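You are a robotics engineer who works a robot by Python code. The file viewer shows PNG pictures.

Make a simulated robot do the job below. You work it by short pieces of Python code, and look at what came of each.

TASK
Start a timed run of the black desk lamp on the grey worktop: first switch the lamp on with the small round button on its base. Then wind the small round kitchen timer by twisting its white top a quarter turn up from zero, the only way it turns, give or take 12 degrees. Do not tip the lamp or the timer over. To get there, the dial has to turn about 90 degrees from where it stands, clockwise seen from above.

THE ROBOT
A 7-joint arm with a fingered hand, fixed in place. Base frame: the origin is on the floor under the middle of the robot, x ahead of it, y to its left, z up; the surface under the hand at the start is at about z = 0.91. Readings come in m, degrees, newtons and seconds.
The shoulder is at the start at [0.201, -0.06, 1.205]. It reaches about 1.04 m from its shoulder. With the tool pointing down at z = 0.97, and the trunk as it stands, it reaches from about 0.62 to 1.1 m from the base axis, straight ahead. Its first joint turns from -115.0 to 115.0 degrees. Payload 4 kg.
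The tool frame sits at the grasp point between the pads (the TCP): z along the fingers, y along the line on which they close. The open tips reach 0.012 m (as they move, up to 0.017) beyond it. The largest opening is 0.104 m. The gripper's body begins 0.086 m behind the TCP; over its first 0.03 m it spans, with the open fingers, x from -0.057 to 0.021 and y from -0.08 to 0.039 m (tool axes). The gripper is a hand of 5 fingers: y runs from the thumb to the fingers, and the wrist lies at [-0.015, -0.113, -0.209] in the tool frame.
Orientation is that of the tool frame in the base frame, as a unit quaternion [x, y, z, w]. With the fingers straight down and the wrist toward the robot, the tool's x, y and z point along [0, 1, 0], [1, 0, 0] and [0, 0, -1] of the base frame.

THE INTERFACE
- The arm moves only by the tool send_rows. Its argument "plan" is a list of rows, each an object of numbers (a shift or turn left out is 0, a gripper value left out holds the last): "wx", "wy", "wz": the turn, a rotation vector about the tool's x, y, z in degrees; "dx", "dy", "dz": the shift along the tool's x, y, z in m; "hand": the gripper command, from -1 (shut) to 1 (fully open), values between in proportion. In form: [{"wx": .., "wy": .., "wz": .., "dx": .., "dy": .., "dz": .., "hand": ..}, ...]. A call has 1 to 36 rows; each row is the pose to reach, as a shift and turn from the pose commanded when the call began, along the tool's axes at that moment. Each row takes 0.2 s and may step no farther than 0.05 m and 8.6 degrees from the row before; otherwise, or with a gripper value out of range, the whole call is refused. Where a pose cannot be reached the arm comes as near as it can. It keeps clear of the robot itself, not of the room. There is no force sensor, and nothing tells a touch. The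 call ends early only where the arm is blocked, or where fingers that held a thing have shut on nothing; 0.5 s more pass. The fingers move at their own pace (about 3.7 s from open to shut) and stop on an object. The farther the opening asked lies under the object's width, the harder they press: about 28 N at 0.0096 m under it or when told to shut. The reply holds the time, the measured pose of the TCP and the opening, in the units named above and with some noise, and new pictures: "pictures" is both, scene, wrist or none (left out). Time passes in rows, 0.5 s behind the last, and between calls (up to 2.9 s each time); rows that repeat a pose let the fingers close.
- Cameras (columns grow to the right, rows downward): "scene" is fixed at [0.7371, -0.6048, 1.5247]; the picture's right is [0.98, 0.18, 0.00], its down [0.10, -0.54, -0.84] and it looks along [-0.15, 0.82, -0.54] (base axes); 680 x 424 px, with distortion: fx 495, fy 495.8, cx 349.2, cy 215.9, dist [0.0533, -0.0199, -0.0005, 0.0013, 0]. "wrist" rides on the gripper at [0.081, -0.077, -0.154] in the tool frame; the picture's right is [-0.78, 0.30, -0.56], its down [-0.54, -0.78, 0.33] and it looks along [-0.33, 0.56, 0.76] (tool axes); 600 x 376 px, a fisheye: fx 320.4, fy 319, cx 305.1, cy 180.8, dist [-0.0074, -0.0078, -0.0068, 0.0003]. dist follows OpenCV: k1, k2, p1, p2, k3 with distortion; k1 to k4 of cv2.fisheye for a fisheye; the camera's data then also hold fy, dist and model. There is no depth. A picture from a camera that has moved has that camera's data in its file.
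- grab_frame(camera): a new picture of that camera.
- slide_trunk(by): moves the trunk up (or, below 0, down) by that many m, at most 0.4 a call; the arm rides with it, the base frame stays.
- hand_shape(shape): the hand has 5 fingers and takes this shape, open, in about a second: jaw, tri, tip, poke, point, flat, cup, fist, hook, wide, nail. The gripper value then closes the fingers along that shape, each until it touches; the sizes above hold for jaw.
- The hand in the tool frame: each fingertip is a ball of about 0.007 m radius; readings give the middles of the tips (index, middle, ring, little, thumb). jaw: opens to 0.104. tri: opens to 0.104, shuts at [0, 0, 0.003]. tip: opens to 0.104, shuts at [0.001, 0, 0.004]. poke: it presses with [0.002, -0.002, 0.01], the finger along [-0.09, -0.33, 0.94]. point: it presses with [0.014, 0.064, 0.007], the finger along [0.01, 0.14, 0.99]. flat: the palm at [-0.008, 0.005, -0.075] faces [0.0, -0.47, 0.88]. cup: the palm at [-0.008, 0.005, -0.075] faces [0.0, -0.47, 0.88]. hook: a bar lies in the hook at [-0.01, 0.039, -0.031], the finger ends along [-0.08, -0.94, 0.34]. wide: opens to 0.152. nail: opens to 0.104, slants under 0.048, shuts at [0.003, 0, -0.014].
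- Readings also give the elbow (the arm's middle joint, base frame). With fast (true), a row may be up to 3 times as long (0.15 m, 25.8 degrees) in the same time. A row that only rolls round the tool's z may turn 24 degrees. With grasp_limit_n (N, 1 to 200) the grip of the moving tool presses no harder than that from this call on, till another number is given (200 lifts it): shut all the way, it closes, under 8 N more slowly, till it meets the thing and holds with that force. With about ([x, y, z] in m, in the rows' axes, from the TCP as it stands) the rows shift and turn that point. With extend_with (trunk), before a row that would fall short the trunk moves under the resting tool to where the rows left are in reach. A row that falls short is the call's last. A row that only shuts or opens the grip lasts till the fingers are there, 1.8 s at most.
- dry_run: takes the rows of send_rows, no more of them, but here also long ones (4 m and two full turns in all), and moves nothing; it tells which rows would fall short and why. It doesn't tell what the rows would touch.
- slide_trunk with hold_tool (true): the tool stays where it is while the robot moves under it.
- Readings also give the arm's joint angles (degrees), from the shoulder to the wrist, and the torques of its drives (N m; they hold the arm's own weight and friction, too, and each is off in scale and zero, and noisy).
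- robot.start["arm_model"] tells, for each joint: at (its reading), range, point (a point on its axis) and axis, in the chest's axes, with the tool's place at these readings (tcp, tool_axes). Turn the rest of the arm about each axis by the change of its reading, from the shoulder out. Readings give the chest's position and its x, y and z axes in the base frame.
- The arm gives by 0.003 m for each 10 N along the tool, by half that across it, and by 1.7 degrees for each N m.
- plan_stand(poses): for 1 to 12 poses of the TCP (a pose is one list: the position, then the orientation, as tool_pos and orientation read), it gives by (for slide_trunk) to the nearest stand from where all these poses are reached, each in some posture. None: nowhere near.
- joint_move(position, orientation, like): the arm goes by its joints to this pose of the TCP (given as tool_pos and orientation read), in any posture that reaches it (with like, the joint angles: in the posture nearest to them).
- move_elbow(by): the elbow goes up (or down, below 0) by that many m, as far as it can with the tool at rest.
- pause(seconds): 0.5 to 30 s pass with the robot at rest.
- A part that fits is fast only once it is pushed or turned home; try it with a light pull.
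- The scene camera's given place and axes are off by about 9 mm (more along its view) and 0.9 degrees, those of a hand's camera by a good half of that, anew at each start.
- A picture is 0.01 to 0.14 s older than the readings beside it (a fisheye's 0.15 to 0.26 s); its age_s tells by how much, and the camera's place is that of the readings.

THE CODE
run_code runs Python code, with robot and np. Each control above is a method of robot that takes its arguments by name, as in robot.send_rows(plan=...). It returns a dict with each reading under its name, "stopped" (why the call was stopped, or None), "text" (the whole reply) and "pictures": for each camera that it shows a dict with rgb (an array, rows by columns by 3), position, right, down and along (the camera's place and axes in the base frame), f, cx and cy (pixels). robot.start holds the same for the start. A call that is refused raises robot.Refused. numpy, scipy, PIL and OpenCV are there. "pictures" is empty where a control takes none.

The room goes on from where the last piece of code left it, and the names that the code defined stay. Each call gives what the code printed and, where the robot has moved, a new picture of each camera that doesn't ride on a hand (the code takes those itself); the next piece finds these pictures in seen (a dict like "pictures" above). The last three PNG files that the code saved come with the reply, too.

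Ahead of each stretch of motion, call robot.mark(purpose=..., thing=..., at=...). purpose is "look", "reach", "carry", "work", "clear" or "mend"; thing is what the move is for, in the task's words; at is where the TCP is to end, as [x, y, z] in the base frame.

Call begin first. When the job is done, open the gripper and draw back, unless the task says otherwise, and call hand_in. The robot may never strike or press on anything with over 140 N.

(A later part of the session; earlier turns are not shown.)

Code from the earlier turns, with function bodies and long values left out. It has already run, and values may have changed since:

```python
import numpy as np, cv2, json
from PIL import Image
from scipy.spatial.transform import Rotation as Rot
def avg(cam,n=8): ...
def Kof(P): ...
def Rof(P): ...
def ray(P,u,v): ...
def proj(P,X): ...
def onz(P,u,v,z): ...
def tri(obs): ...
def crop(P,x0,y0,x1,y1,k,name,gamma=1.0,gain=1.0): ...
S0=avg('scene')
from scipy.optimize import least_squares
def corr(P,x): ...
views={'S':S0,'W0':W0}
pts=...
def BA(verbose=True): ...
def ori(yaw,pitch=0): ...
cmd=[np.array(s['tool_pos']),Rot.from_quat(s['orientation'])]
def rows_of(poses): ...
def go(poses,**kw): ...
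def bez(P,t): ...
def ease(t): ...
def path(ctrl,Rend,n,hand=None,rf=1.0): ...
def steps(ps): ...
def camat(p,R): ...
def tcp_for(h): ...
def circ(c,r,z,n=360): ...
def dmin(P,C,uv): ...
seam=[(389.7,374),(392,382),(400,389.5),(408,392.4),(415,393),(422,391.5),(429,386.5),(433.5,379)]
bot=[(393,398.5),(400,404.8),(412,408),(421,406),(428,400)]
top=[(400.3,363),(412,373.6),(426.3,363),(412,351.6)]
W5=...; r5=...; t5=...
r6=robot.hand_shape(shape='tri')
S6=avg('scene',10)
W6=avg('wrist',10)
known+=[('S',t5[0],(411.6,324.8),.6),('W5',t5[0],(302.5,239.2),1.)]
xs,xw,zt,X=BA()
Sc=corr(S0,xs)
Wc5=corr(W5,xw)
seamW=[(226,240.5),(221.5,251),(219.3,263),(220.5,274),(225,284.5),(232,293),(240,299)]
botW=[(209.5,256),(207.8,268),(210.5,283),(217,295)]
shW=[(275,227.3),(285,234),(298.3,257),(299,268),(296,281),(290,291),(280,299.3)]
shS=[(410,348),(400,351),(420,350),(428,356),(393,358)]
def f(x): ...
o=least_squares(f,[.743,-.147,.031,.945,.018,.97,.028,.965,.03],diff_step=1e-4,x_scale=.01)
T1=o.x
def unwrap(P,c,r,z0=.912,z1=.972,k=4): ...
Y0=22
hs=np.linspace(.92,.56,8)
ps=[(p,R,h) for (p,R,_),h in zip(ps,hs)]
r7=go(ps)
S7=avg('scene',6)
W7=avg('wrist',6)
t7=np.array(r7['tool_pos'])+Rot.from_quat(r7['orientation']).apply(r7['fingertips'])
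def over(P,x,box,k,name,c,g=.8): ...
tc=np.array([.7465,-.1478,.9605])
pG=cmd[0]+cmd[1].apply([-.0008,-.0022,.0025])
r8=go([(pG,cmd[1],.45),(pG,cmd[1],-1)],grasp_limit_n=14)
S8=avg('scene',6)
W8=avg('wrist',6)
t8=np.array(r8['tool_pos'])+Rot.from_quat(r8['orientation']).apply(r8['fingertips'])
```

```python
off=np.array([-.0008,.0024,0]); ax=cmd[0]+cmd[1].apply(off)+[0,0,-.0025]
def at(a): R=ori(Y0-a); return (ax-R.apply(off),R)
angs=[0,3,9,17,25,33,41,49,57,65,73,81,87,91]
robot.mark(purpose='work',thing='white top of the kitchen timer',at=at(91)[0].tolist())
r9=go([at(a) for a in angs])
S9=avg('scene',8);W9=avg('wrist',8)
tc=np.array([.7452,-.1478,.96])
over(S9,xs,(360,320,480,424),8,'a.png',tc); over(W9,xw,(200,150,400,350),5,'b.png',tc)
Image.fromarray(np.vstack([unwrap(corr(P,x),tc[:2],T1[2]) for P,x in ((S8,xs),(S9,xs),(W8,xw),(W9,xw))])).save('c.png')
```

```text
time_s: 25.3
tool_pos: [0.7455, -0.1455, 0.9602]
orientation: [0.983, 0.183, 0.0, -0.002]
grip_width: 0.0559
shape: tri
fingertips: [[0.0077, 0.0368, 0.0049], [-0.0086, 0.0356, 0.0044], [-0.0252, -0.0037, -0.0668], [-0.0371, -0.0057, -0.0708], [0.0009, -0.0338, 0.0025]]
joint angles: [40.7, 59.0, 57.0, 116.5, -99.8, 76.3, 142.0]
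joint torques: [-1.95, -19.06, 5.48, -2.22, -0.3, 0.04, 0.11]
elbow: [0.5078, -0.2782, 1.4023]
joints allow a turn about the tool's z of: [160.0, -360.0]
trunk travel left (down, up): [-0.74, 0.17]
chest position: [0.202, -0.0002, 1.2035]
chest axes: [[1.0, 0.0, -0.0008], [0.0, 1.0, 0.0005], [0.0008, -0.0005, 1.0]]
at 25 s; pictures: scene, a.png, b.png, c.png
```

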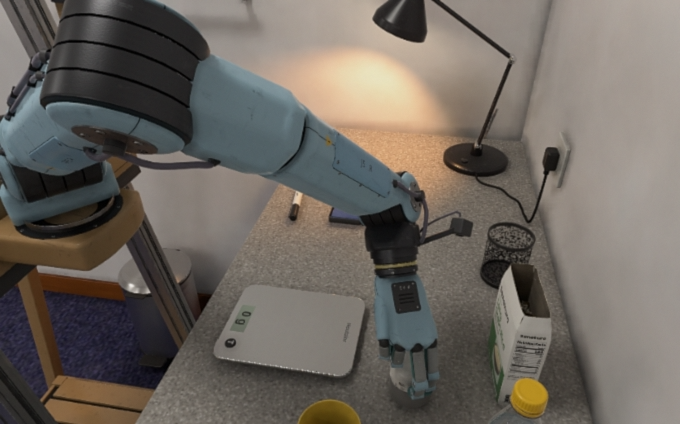

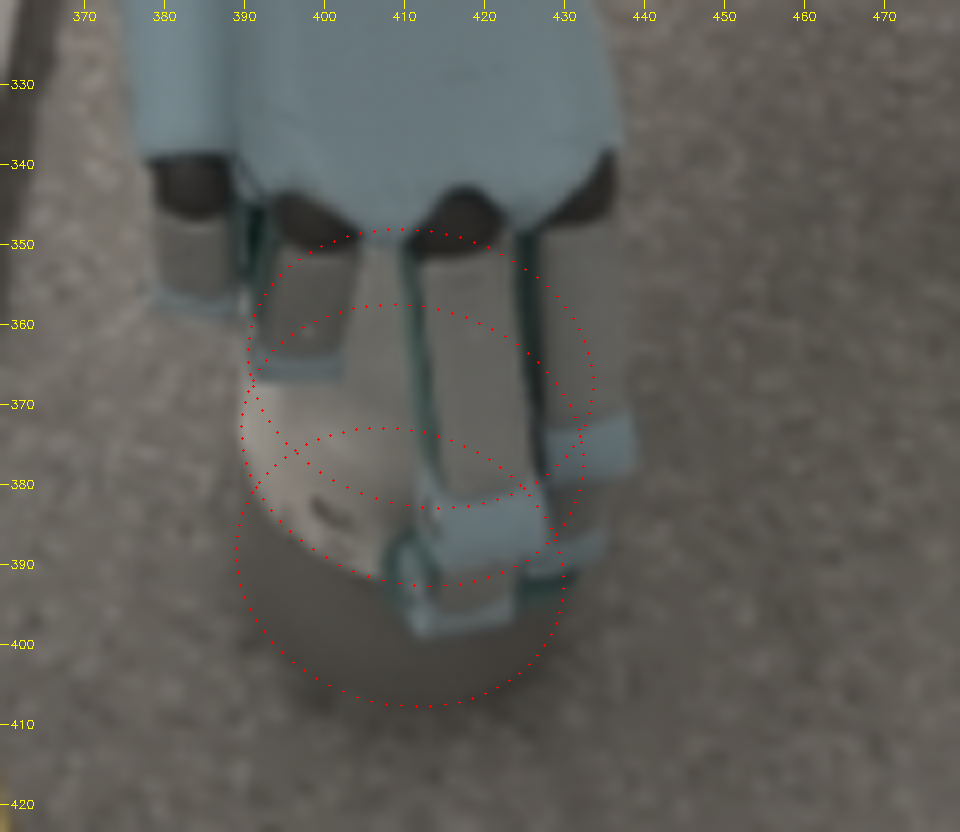

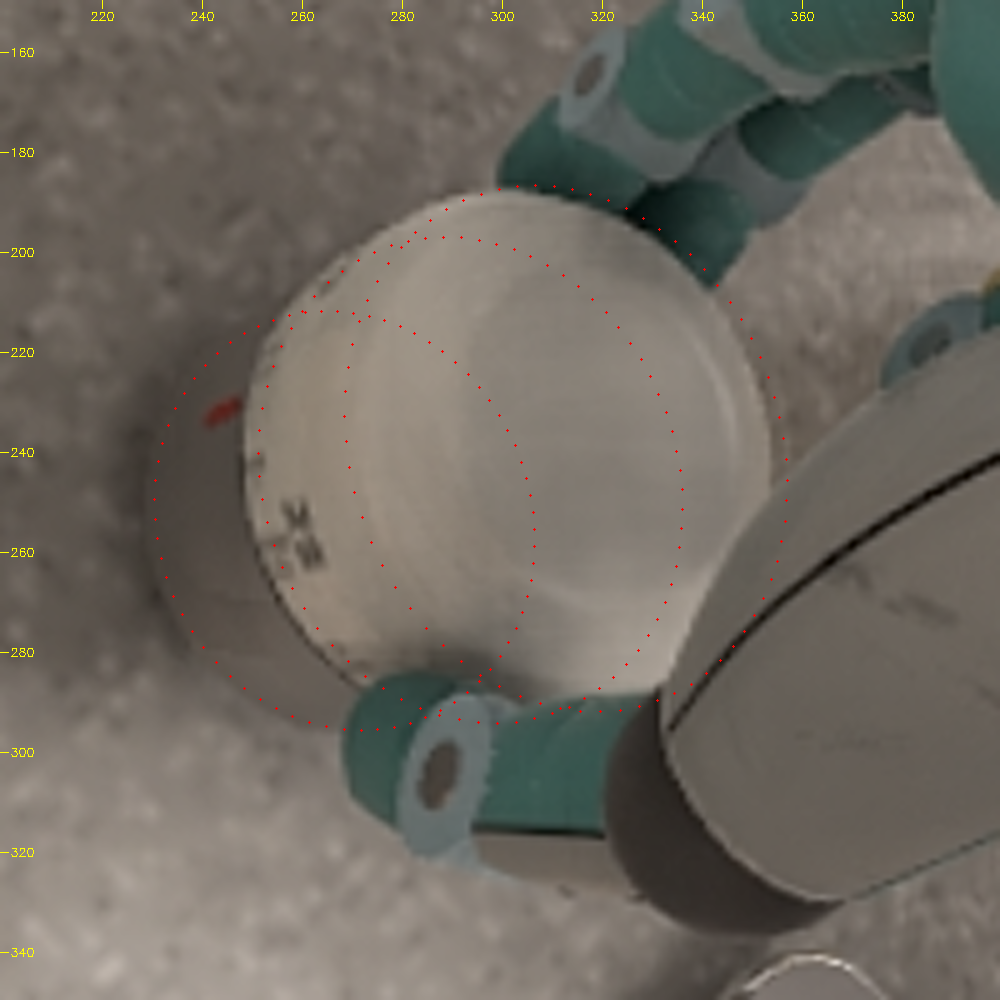

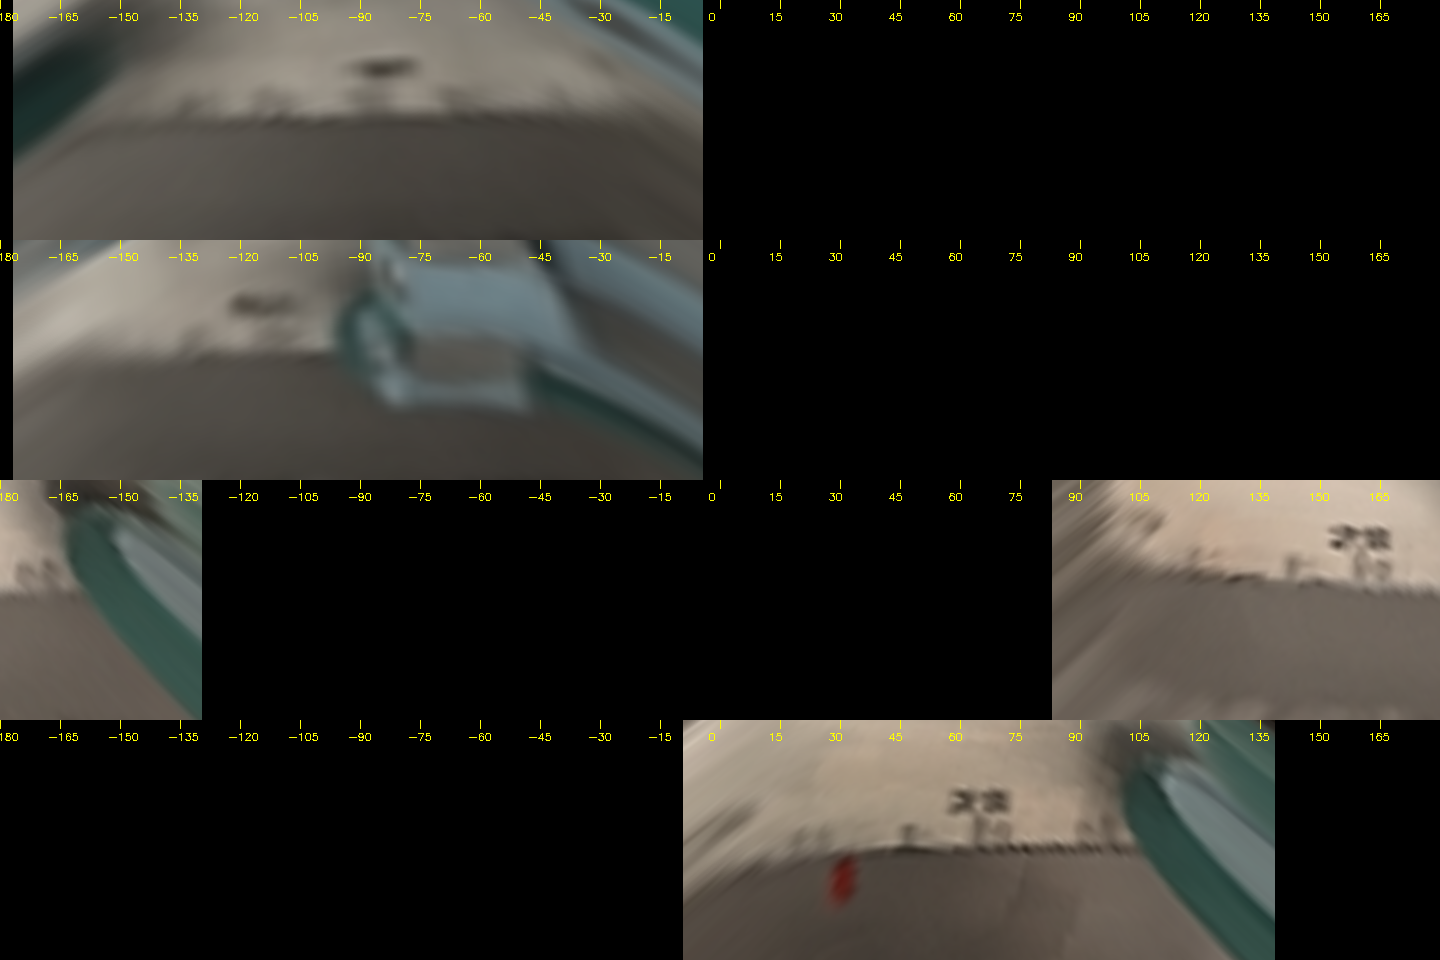

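```python
def edgefit(P,c0):
    Q=corr(P,xw); g=cv2.GaussianBlur(P['rgb'].mean(2).astype(np.float32),(0,0),.7)
    az0=np.degrees(np.arctan2(*(Q['position'][:2]-c0[:2])[::-1])); E=[]
    for (r_,z,rng) in ((T1[2],T1[3],np.arange(-55,36,5)),(T1[6],T1[7],np.r_[np.arange(-100,-75,5),np.arange(160,190,5)])):
        e=[]
        for a in np.radians(az0+rng):
            rr=np.linspace(r_-.004,r_+.004,81); uv=proj(Q,np.c_[c0[0]+rr*np.cos(a),c0[1]+rr*np.sin(a),np.full(81,z)]).astype(np.float32)
            v=cv2.remap(g,uv[None,:,0],uv[None,:,1],cv2.INTER_CUBIC)[0]; dv=v[6:]-v[:-6]; e.append(uv[np.argmin(dv)+3])
        E.append(e)
    f=lambda x:np.r_[dmin(Q,circ(x,T1[2],T1[3]+x[2],3000),E[0]),dmin(Q,circ(x,T1[6],T1[7]+x[2],3000),E[1]),x[2]/.001]
    o=least_squares(f,[c0[0],c0[1],.0001],x_scale=.001,loss='soft_l1',f_scale=.4); return o.x,np.median(o.fun)
ims=[]
for P in (W7,W8,W9):
    c,e=edgefit(P,tc); print(c,e)
    im=unwrap(corr(P,xw),c,T1[2],.93,.962,k=4)
    a0=80 if P is not W9 else -11
    im=np.roll(im,-int((a0+180)*4),axis=1)[:,:520]
    ims.append(cv2.resize(im,None,fx=2.5,fy=2.5,interpolation=cv2.INTER_CUBIC))
Image.fromarray(np.vstack(ims)).save('a.png')
im=crop(W9,230,195,290,290,10,'b.png',1.0,1.6); Image.fromarray(np.rot90(im)).save('b.png')
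```

```text
[ 0.7469 -0.1484  0.0005] 0.4127662500031117
[ 0.7452 -0.1495  0.0009] 0.2962511732281529
[ 0.7462 -0.1467 -0.0008] 0.18346369235204976
at 25 s; pictures: a.png, b.png
```

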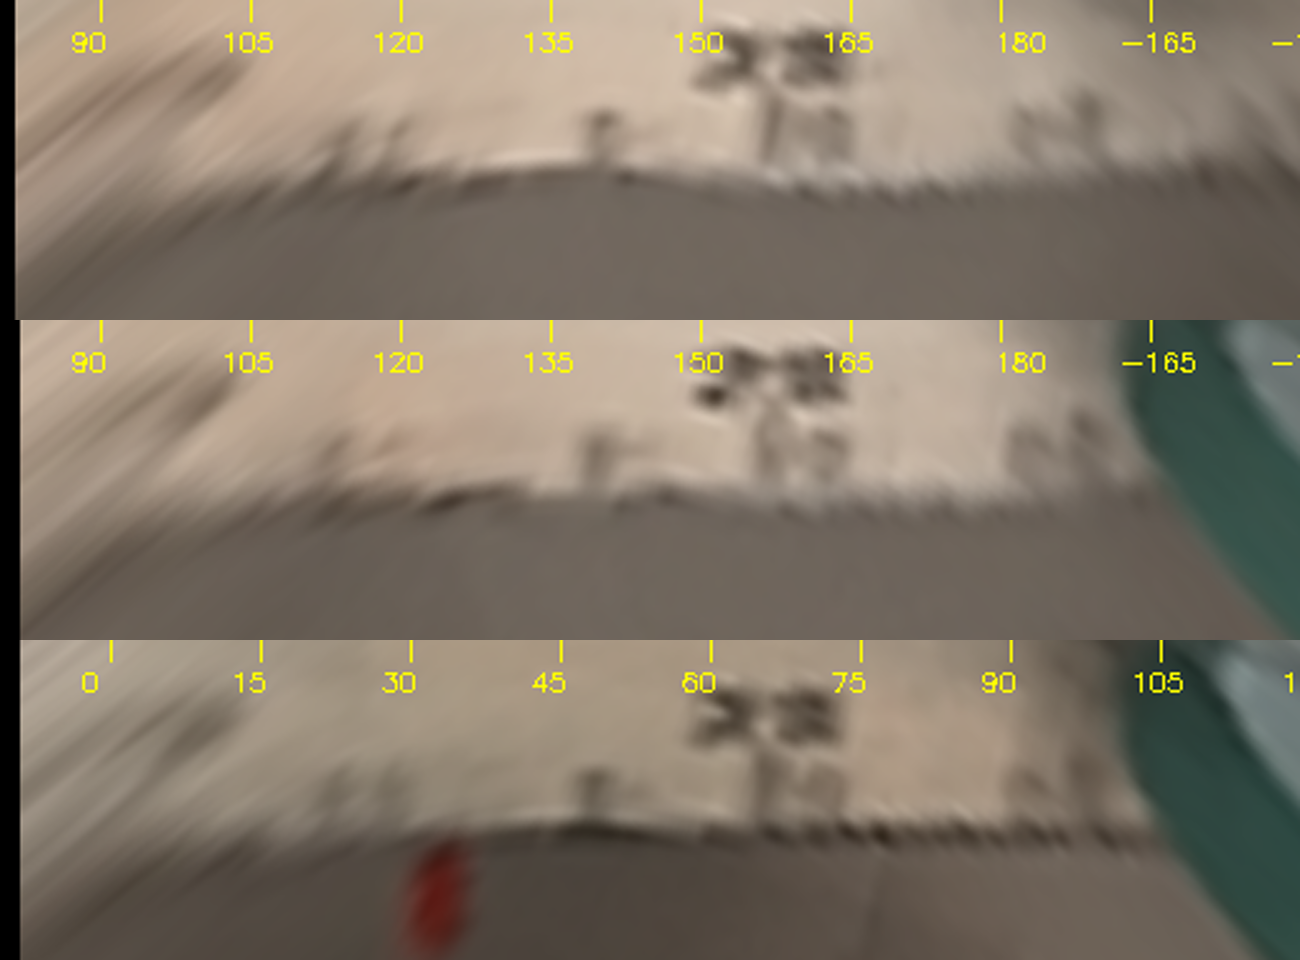

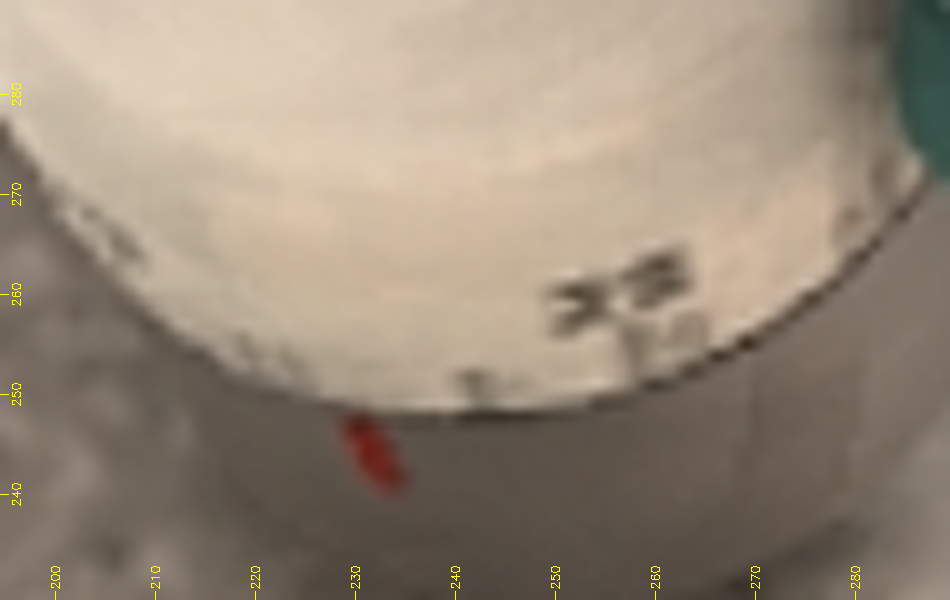

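```python
pR=cmd[0]+[0,0,.002]
robot.mark(purpose='clear',thing='small round kitchen timer',at=pR.tolist())
r10=go([(pR,cmd[1],.75),(pR,cmd[1],1.)])
S10=avg('scene',8);W10=avg('wrist',8)
c,e=edgefit(W10,tc); print(c,e)
crop(S10,360,320,480,424,8,'a.png',.8); crop(W10,200,150,400,350,5,'b.png',.8)
im=np.roll(unwrap(corr(W10,xw),c,T1[2],.93,.962,k=4),-int((169)*4),axis=1)[:,:520]
Image.fromarray(np.vstack([ims[2],cv2.resize(im,None,fx=2.5,fy=2.5,interpolation=cv2.INTER_CUBIC)])).save('c.png')
```

```text
time_s: 27.3
tool_pos: [0.7452, -0.1453, 0.9601]
orientation: [0.983, 0.182, -0.001, -0.003]
grip_width: 0.1033
shape: tri
fingertips: [[0.009, 0.0581, 0.0028], [-0.0085, 0.0587, 0.0032], [-0.0251, -0.0064, -0.056], [-0.0358, -0.0083, -0.0616], [0.0001, -0.0594, 0.002]]
joint angles: [40.6, 58.9, 56.9, 116.5, -99.6, 76.4, 142.0]
joint torques: [-1.26, -21.33, 6.04, -2.52, -0.56, 0.44, 0.08]
elbow: [0.5078, -0.278, 1.4028]
joints allow a turn about the tool's z of: [160.0, -360.0]
trunk travel left (down, up): [-0.74, 0.17]
chest position: [0.2022, -0.0003, 1.2034]
chest axes: [[1.0, 0.0, -0.001], [0.0, 1.0, 0.0006], [0.001, -0.0006, 1.0]]
[ 0.7456 -0.1483 -0.0006] 0.2811116155035155
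at 27 s; pictures: scene, a.png, b.png, c.png
```

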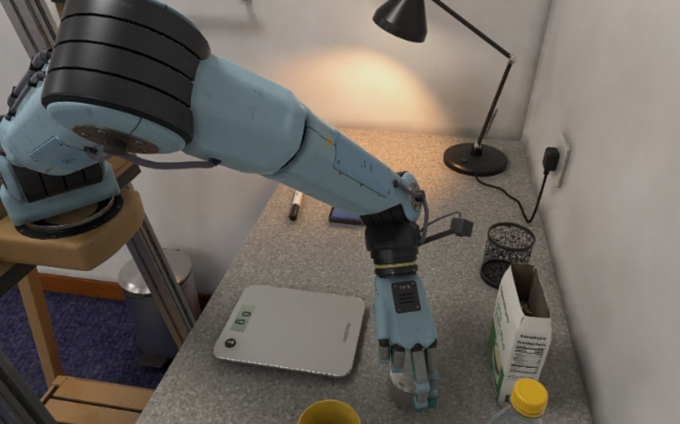

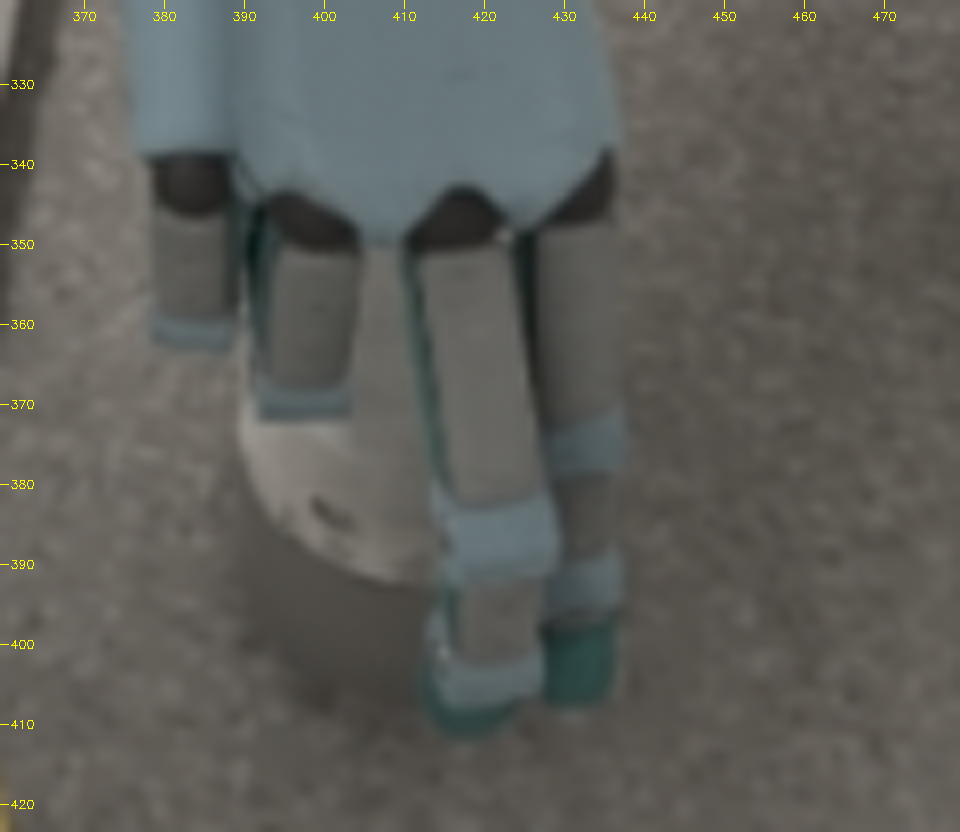

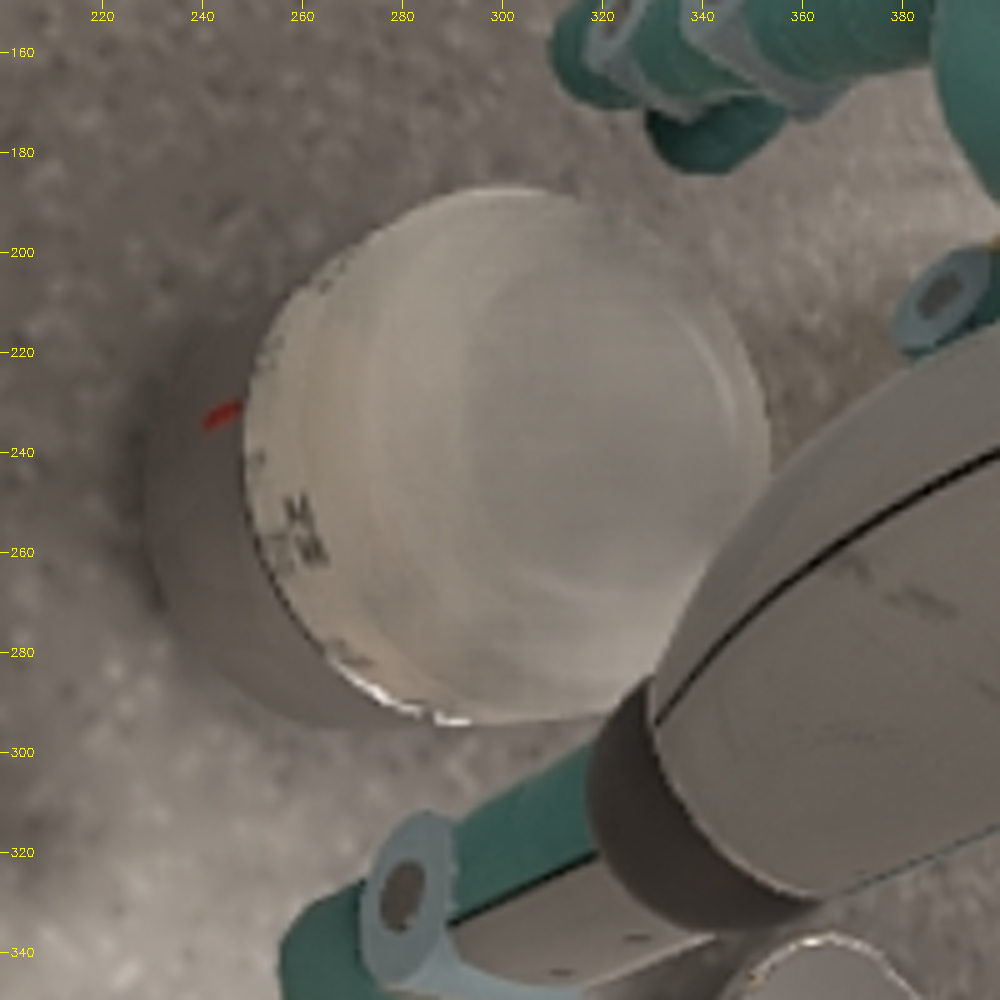

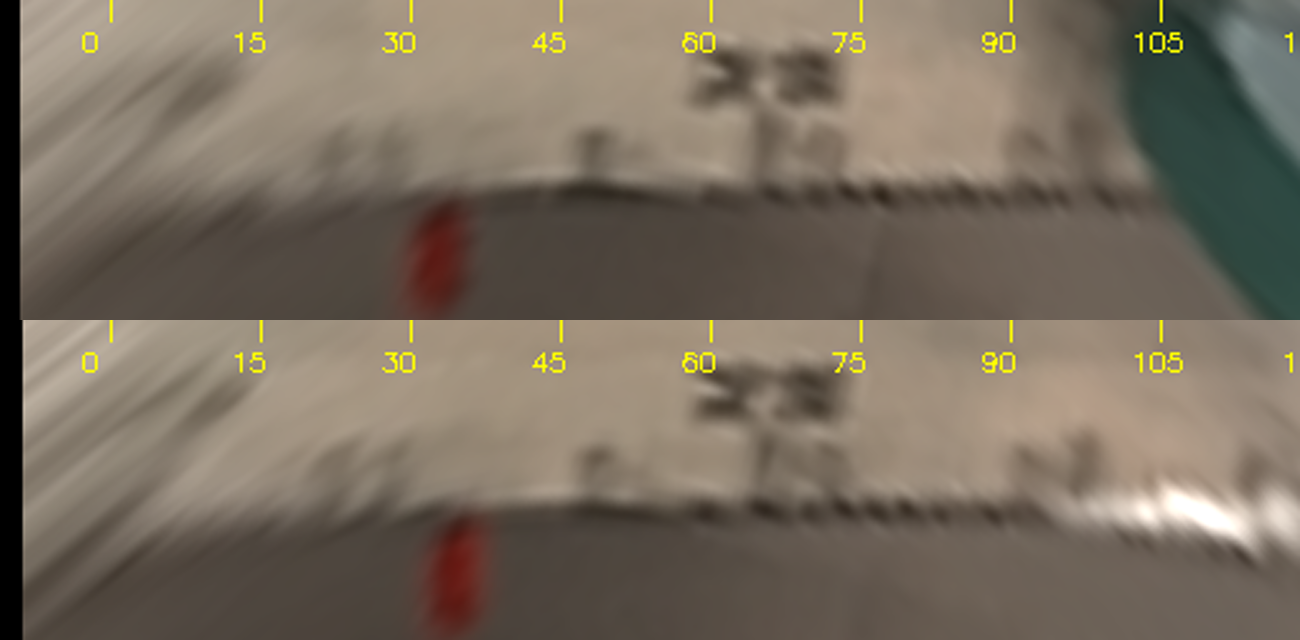

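```python
pE=np.array([.70,-.09,1.12])
robot.mark(purpose='clear',thing='small round kitchen timer',at=pE.tolist())
ps=path([cmd[0]+[0,0,.06],cmd[0]+[0,0,.12],pE],ori(Y0-80),8); 
ps=[(p,cmd[1] if i<2 else R) for i,(p,R,_) in enumerate(ps)]
print(steps(ps))
r11=go(ps)
S11=avg('scene',10);W11=avg('wrist',8)
a=crop(S0,370,335,455,420,7,'a.png');b=crop(S11,370,335,455,420,7,'a.png');Image.fromarray(np.hstack([a,b])).save('a.png')
crop(W11,0,0,600,376,2,'b.png',.8)
Image.fromarray(np.vstack([unwrap(corr(P,x),tc[:2],T1[2]) for P,x in ((S0,xs),(S11,xs),(W11,xw))])).save('c.png')
```

```text
(np.float64(0.028754334000064715), np.float64(3.7060546875))
time_s: 29.4
tool_pos: [0.7009, -0.0889, 1.1212]
orientation: [0.961, 0.276, 0.001, -0.001]
grip_width: 0.1033
shape: tri
fingertips: [[0.009, 0.0581, 0.0028], [-0.0085, 0.0587, 0.0032], [-0.0251, -0.0064, -0.056], [-0.0378, -0.008, -0.0612], [0.0001, -0.0594, 0.002]]
joint angles: [49.2, 40.7, 75.3, 124.0, -84.6, 75.4, 128.3]
joint torques: [-0.37, -15.67, 5.38, -4.72, -0.66, 0.27, 0.02]
elbow: [0.4163, -0.2492, 1.5202]
joints allow a turn about the tool's z of: [160.0, -280.0]
trunk travel left (down, up): [-0.74, 0.17]
chest position: [0.2022, 0.0006, 1.2049]
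chest axes: [[1.0, -0.0001, -0.0008], [0.0001, 1.0, 0.0004], [0.0008, -0.0004, 1.0]]
at 29 s; pictures: scene, a.png, b.png, c.png
```

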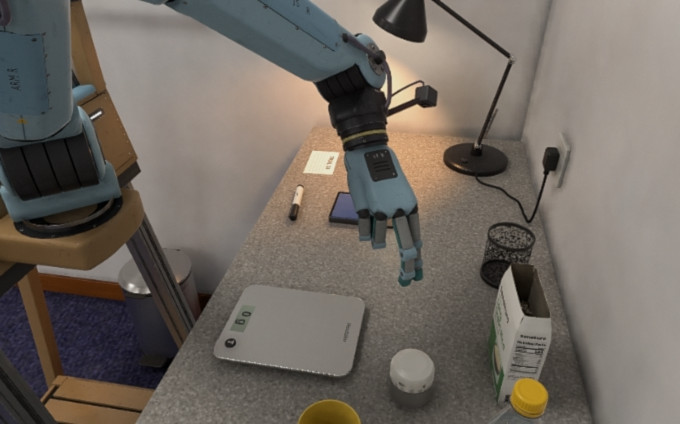

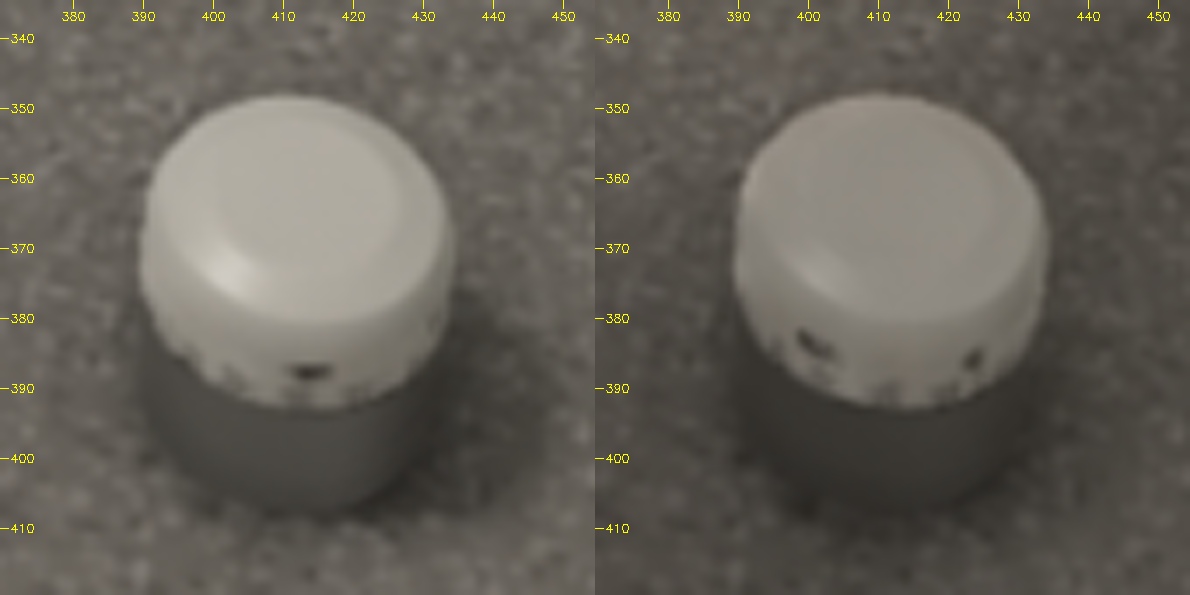

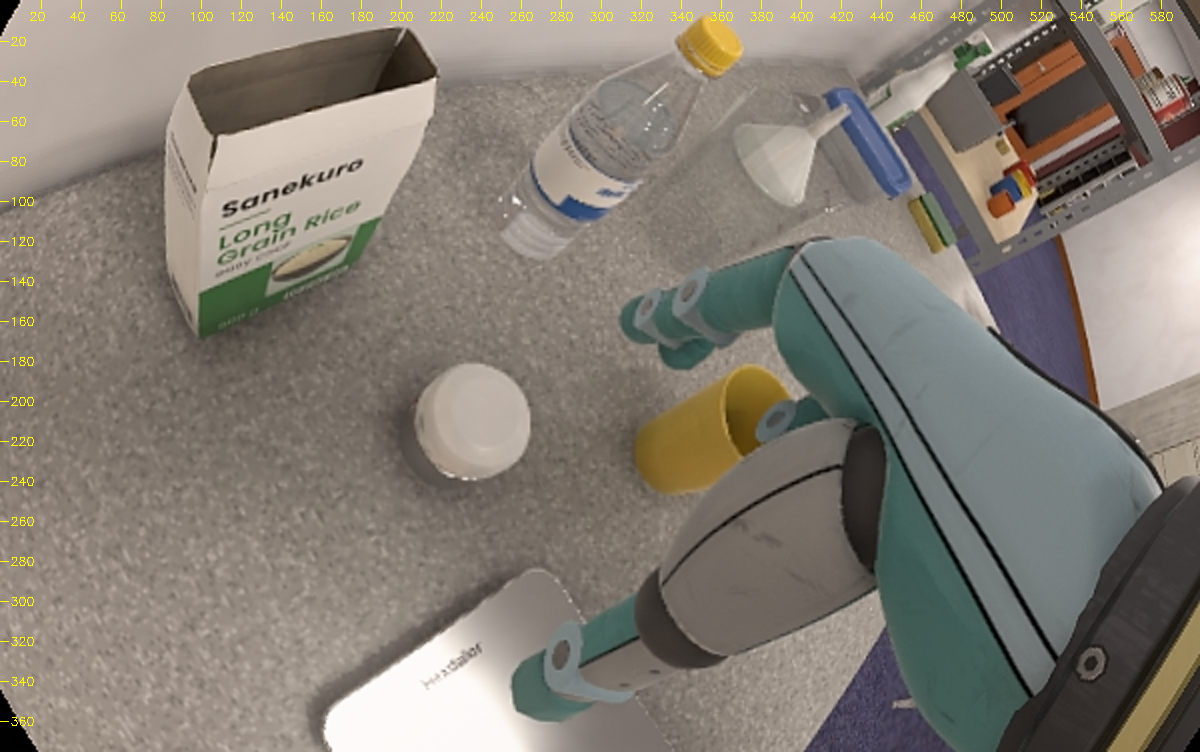

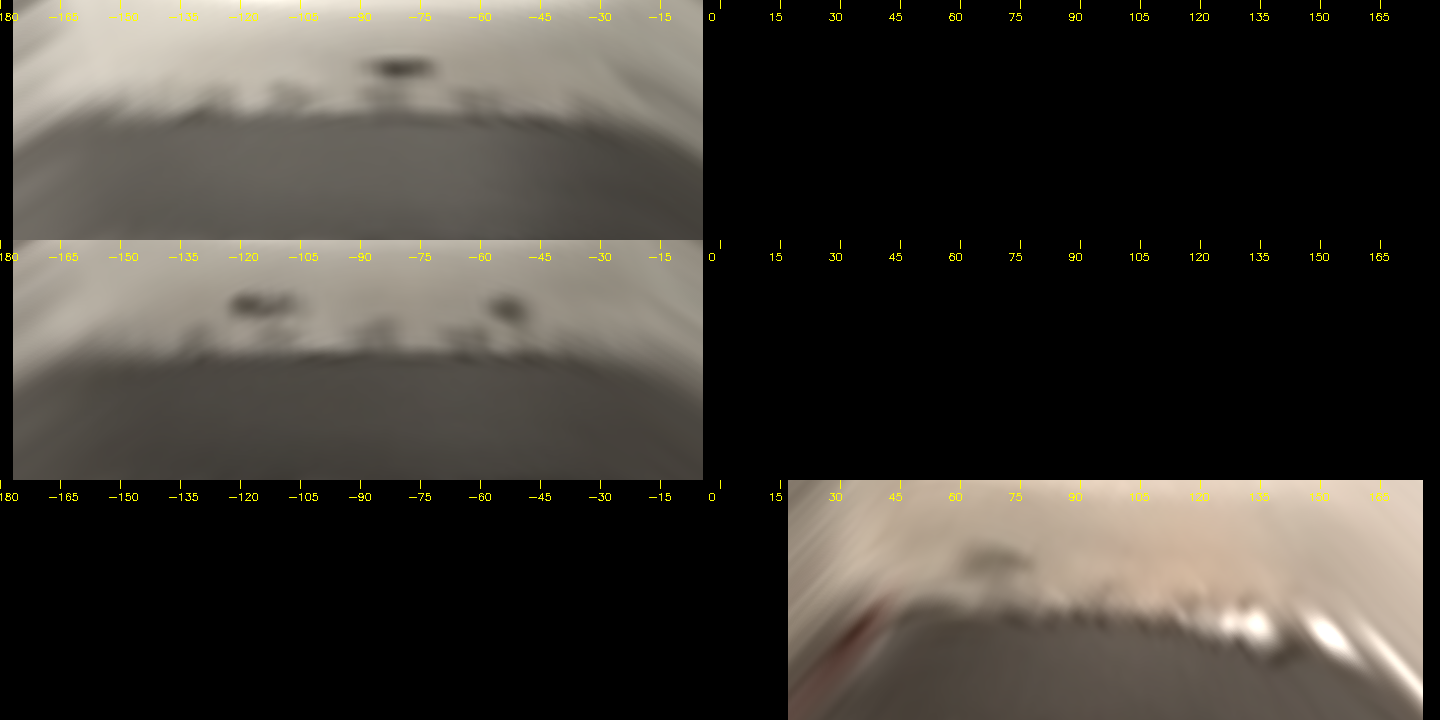

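Request:
hand_in()

```text
Handed in.
```

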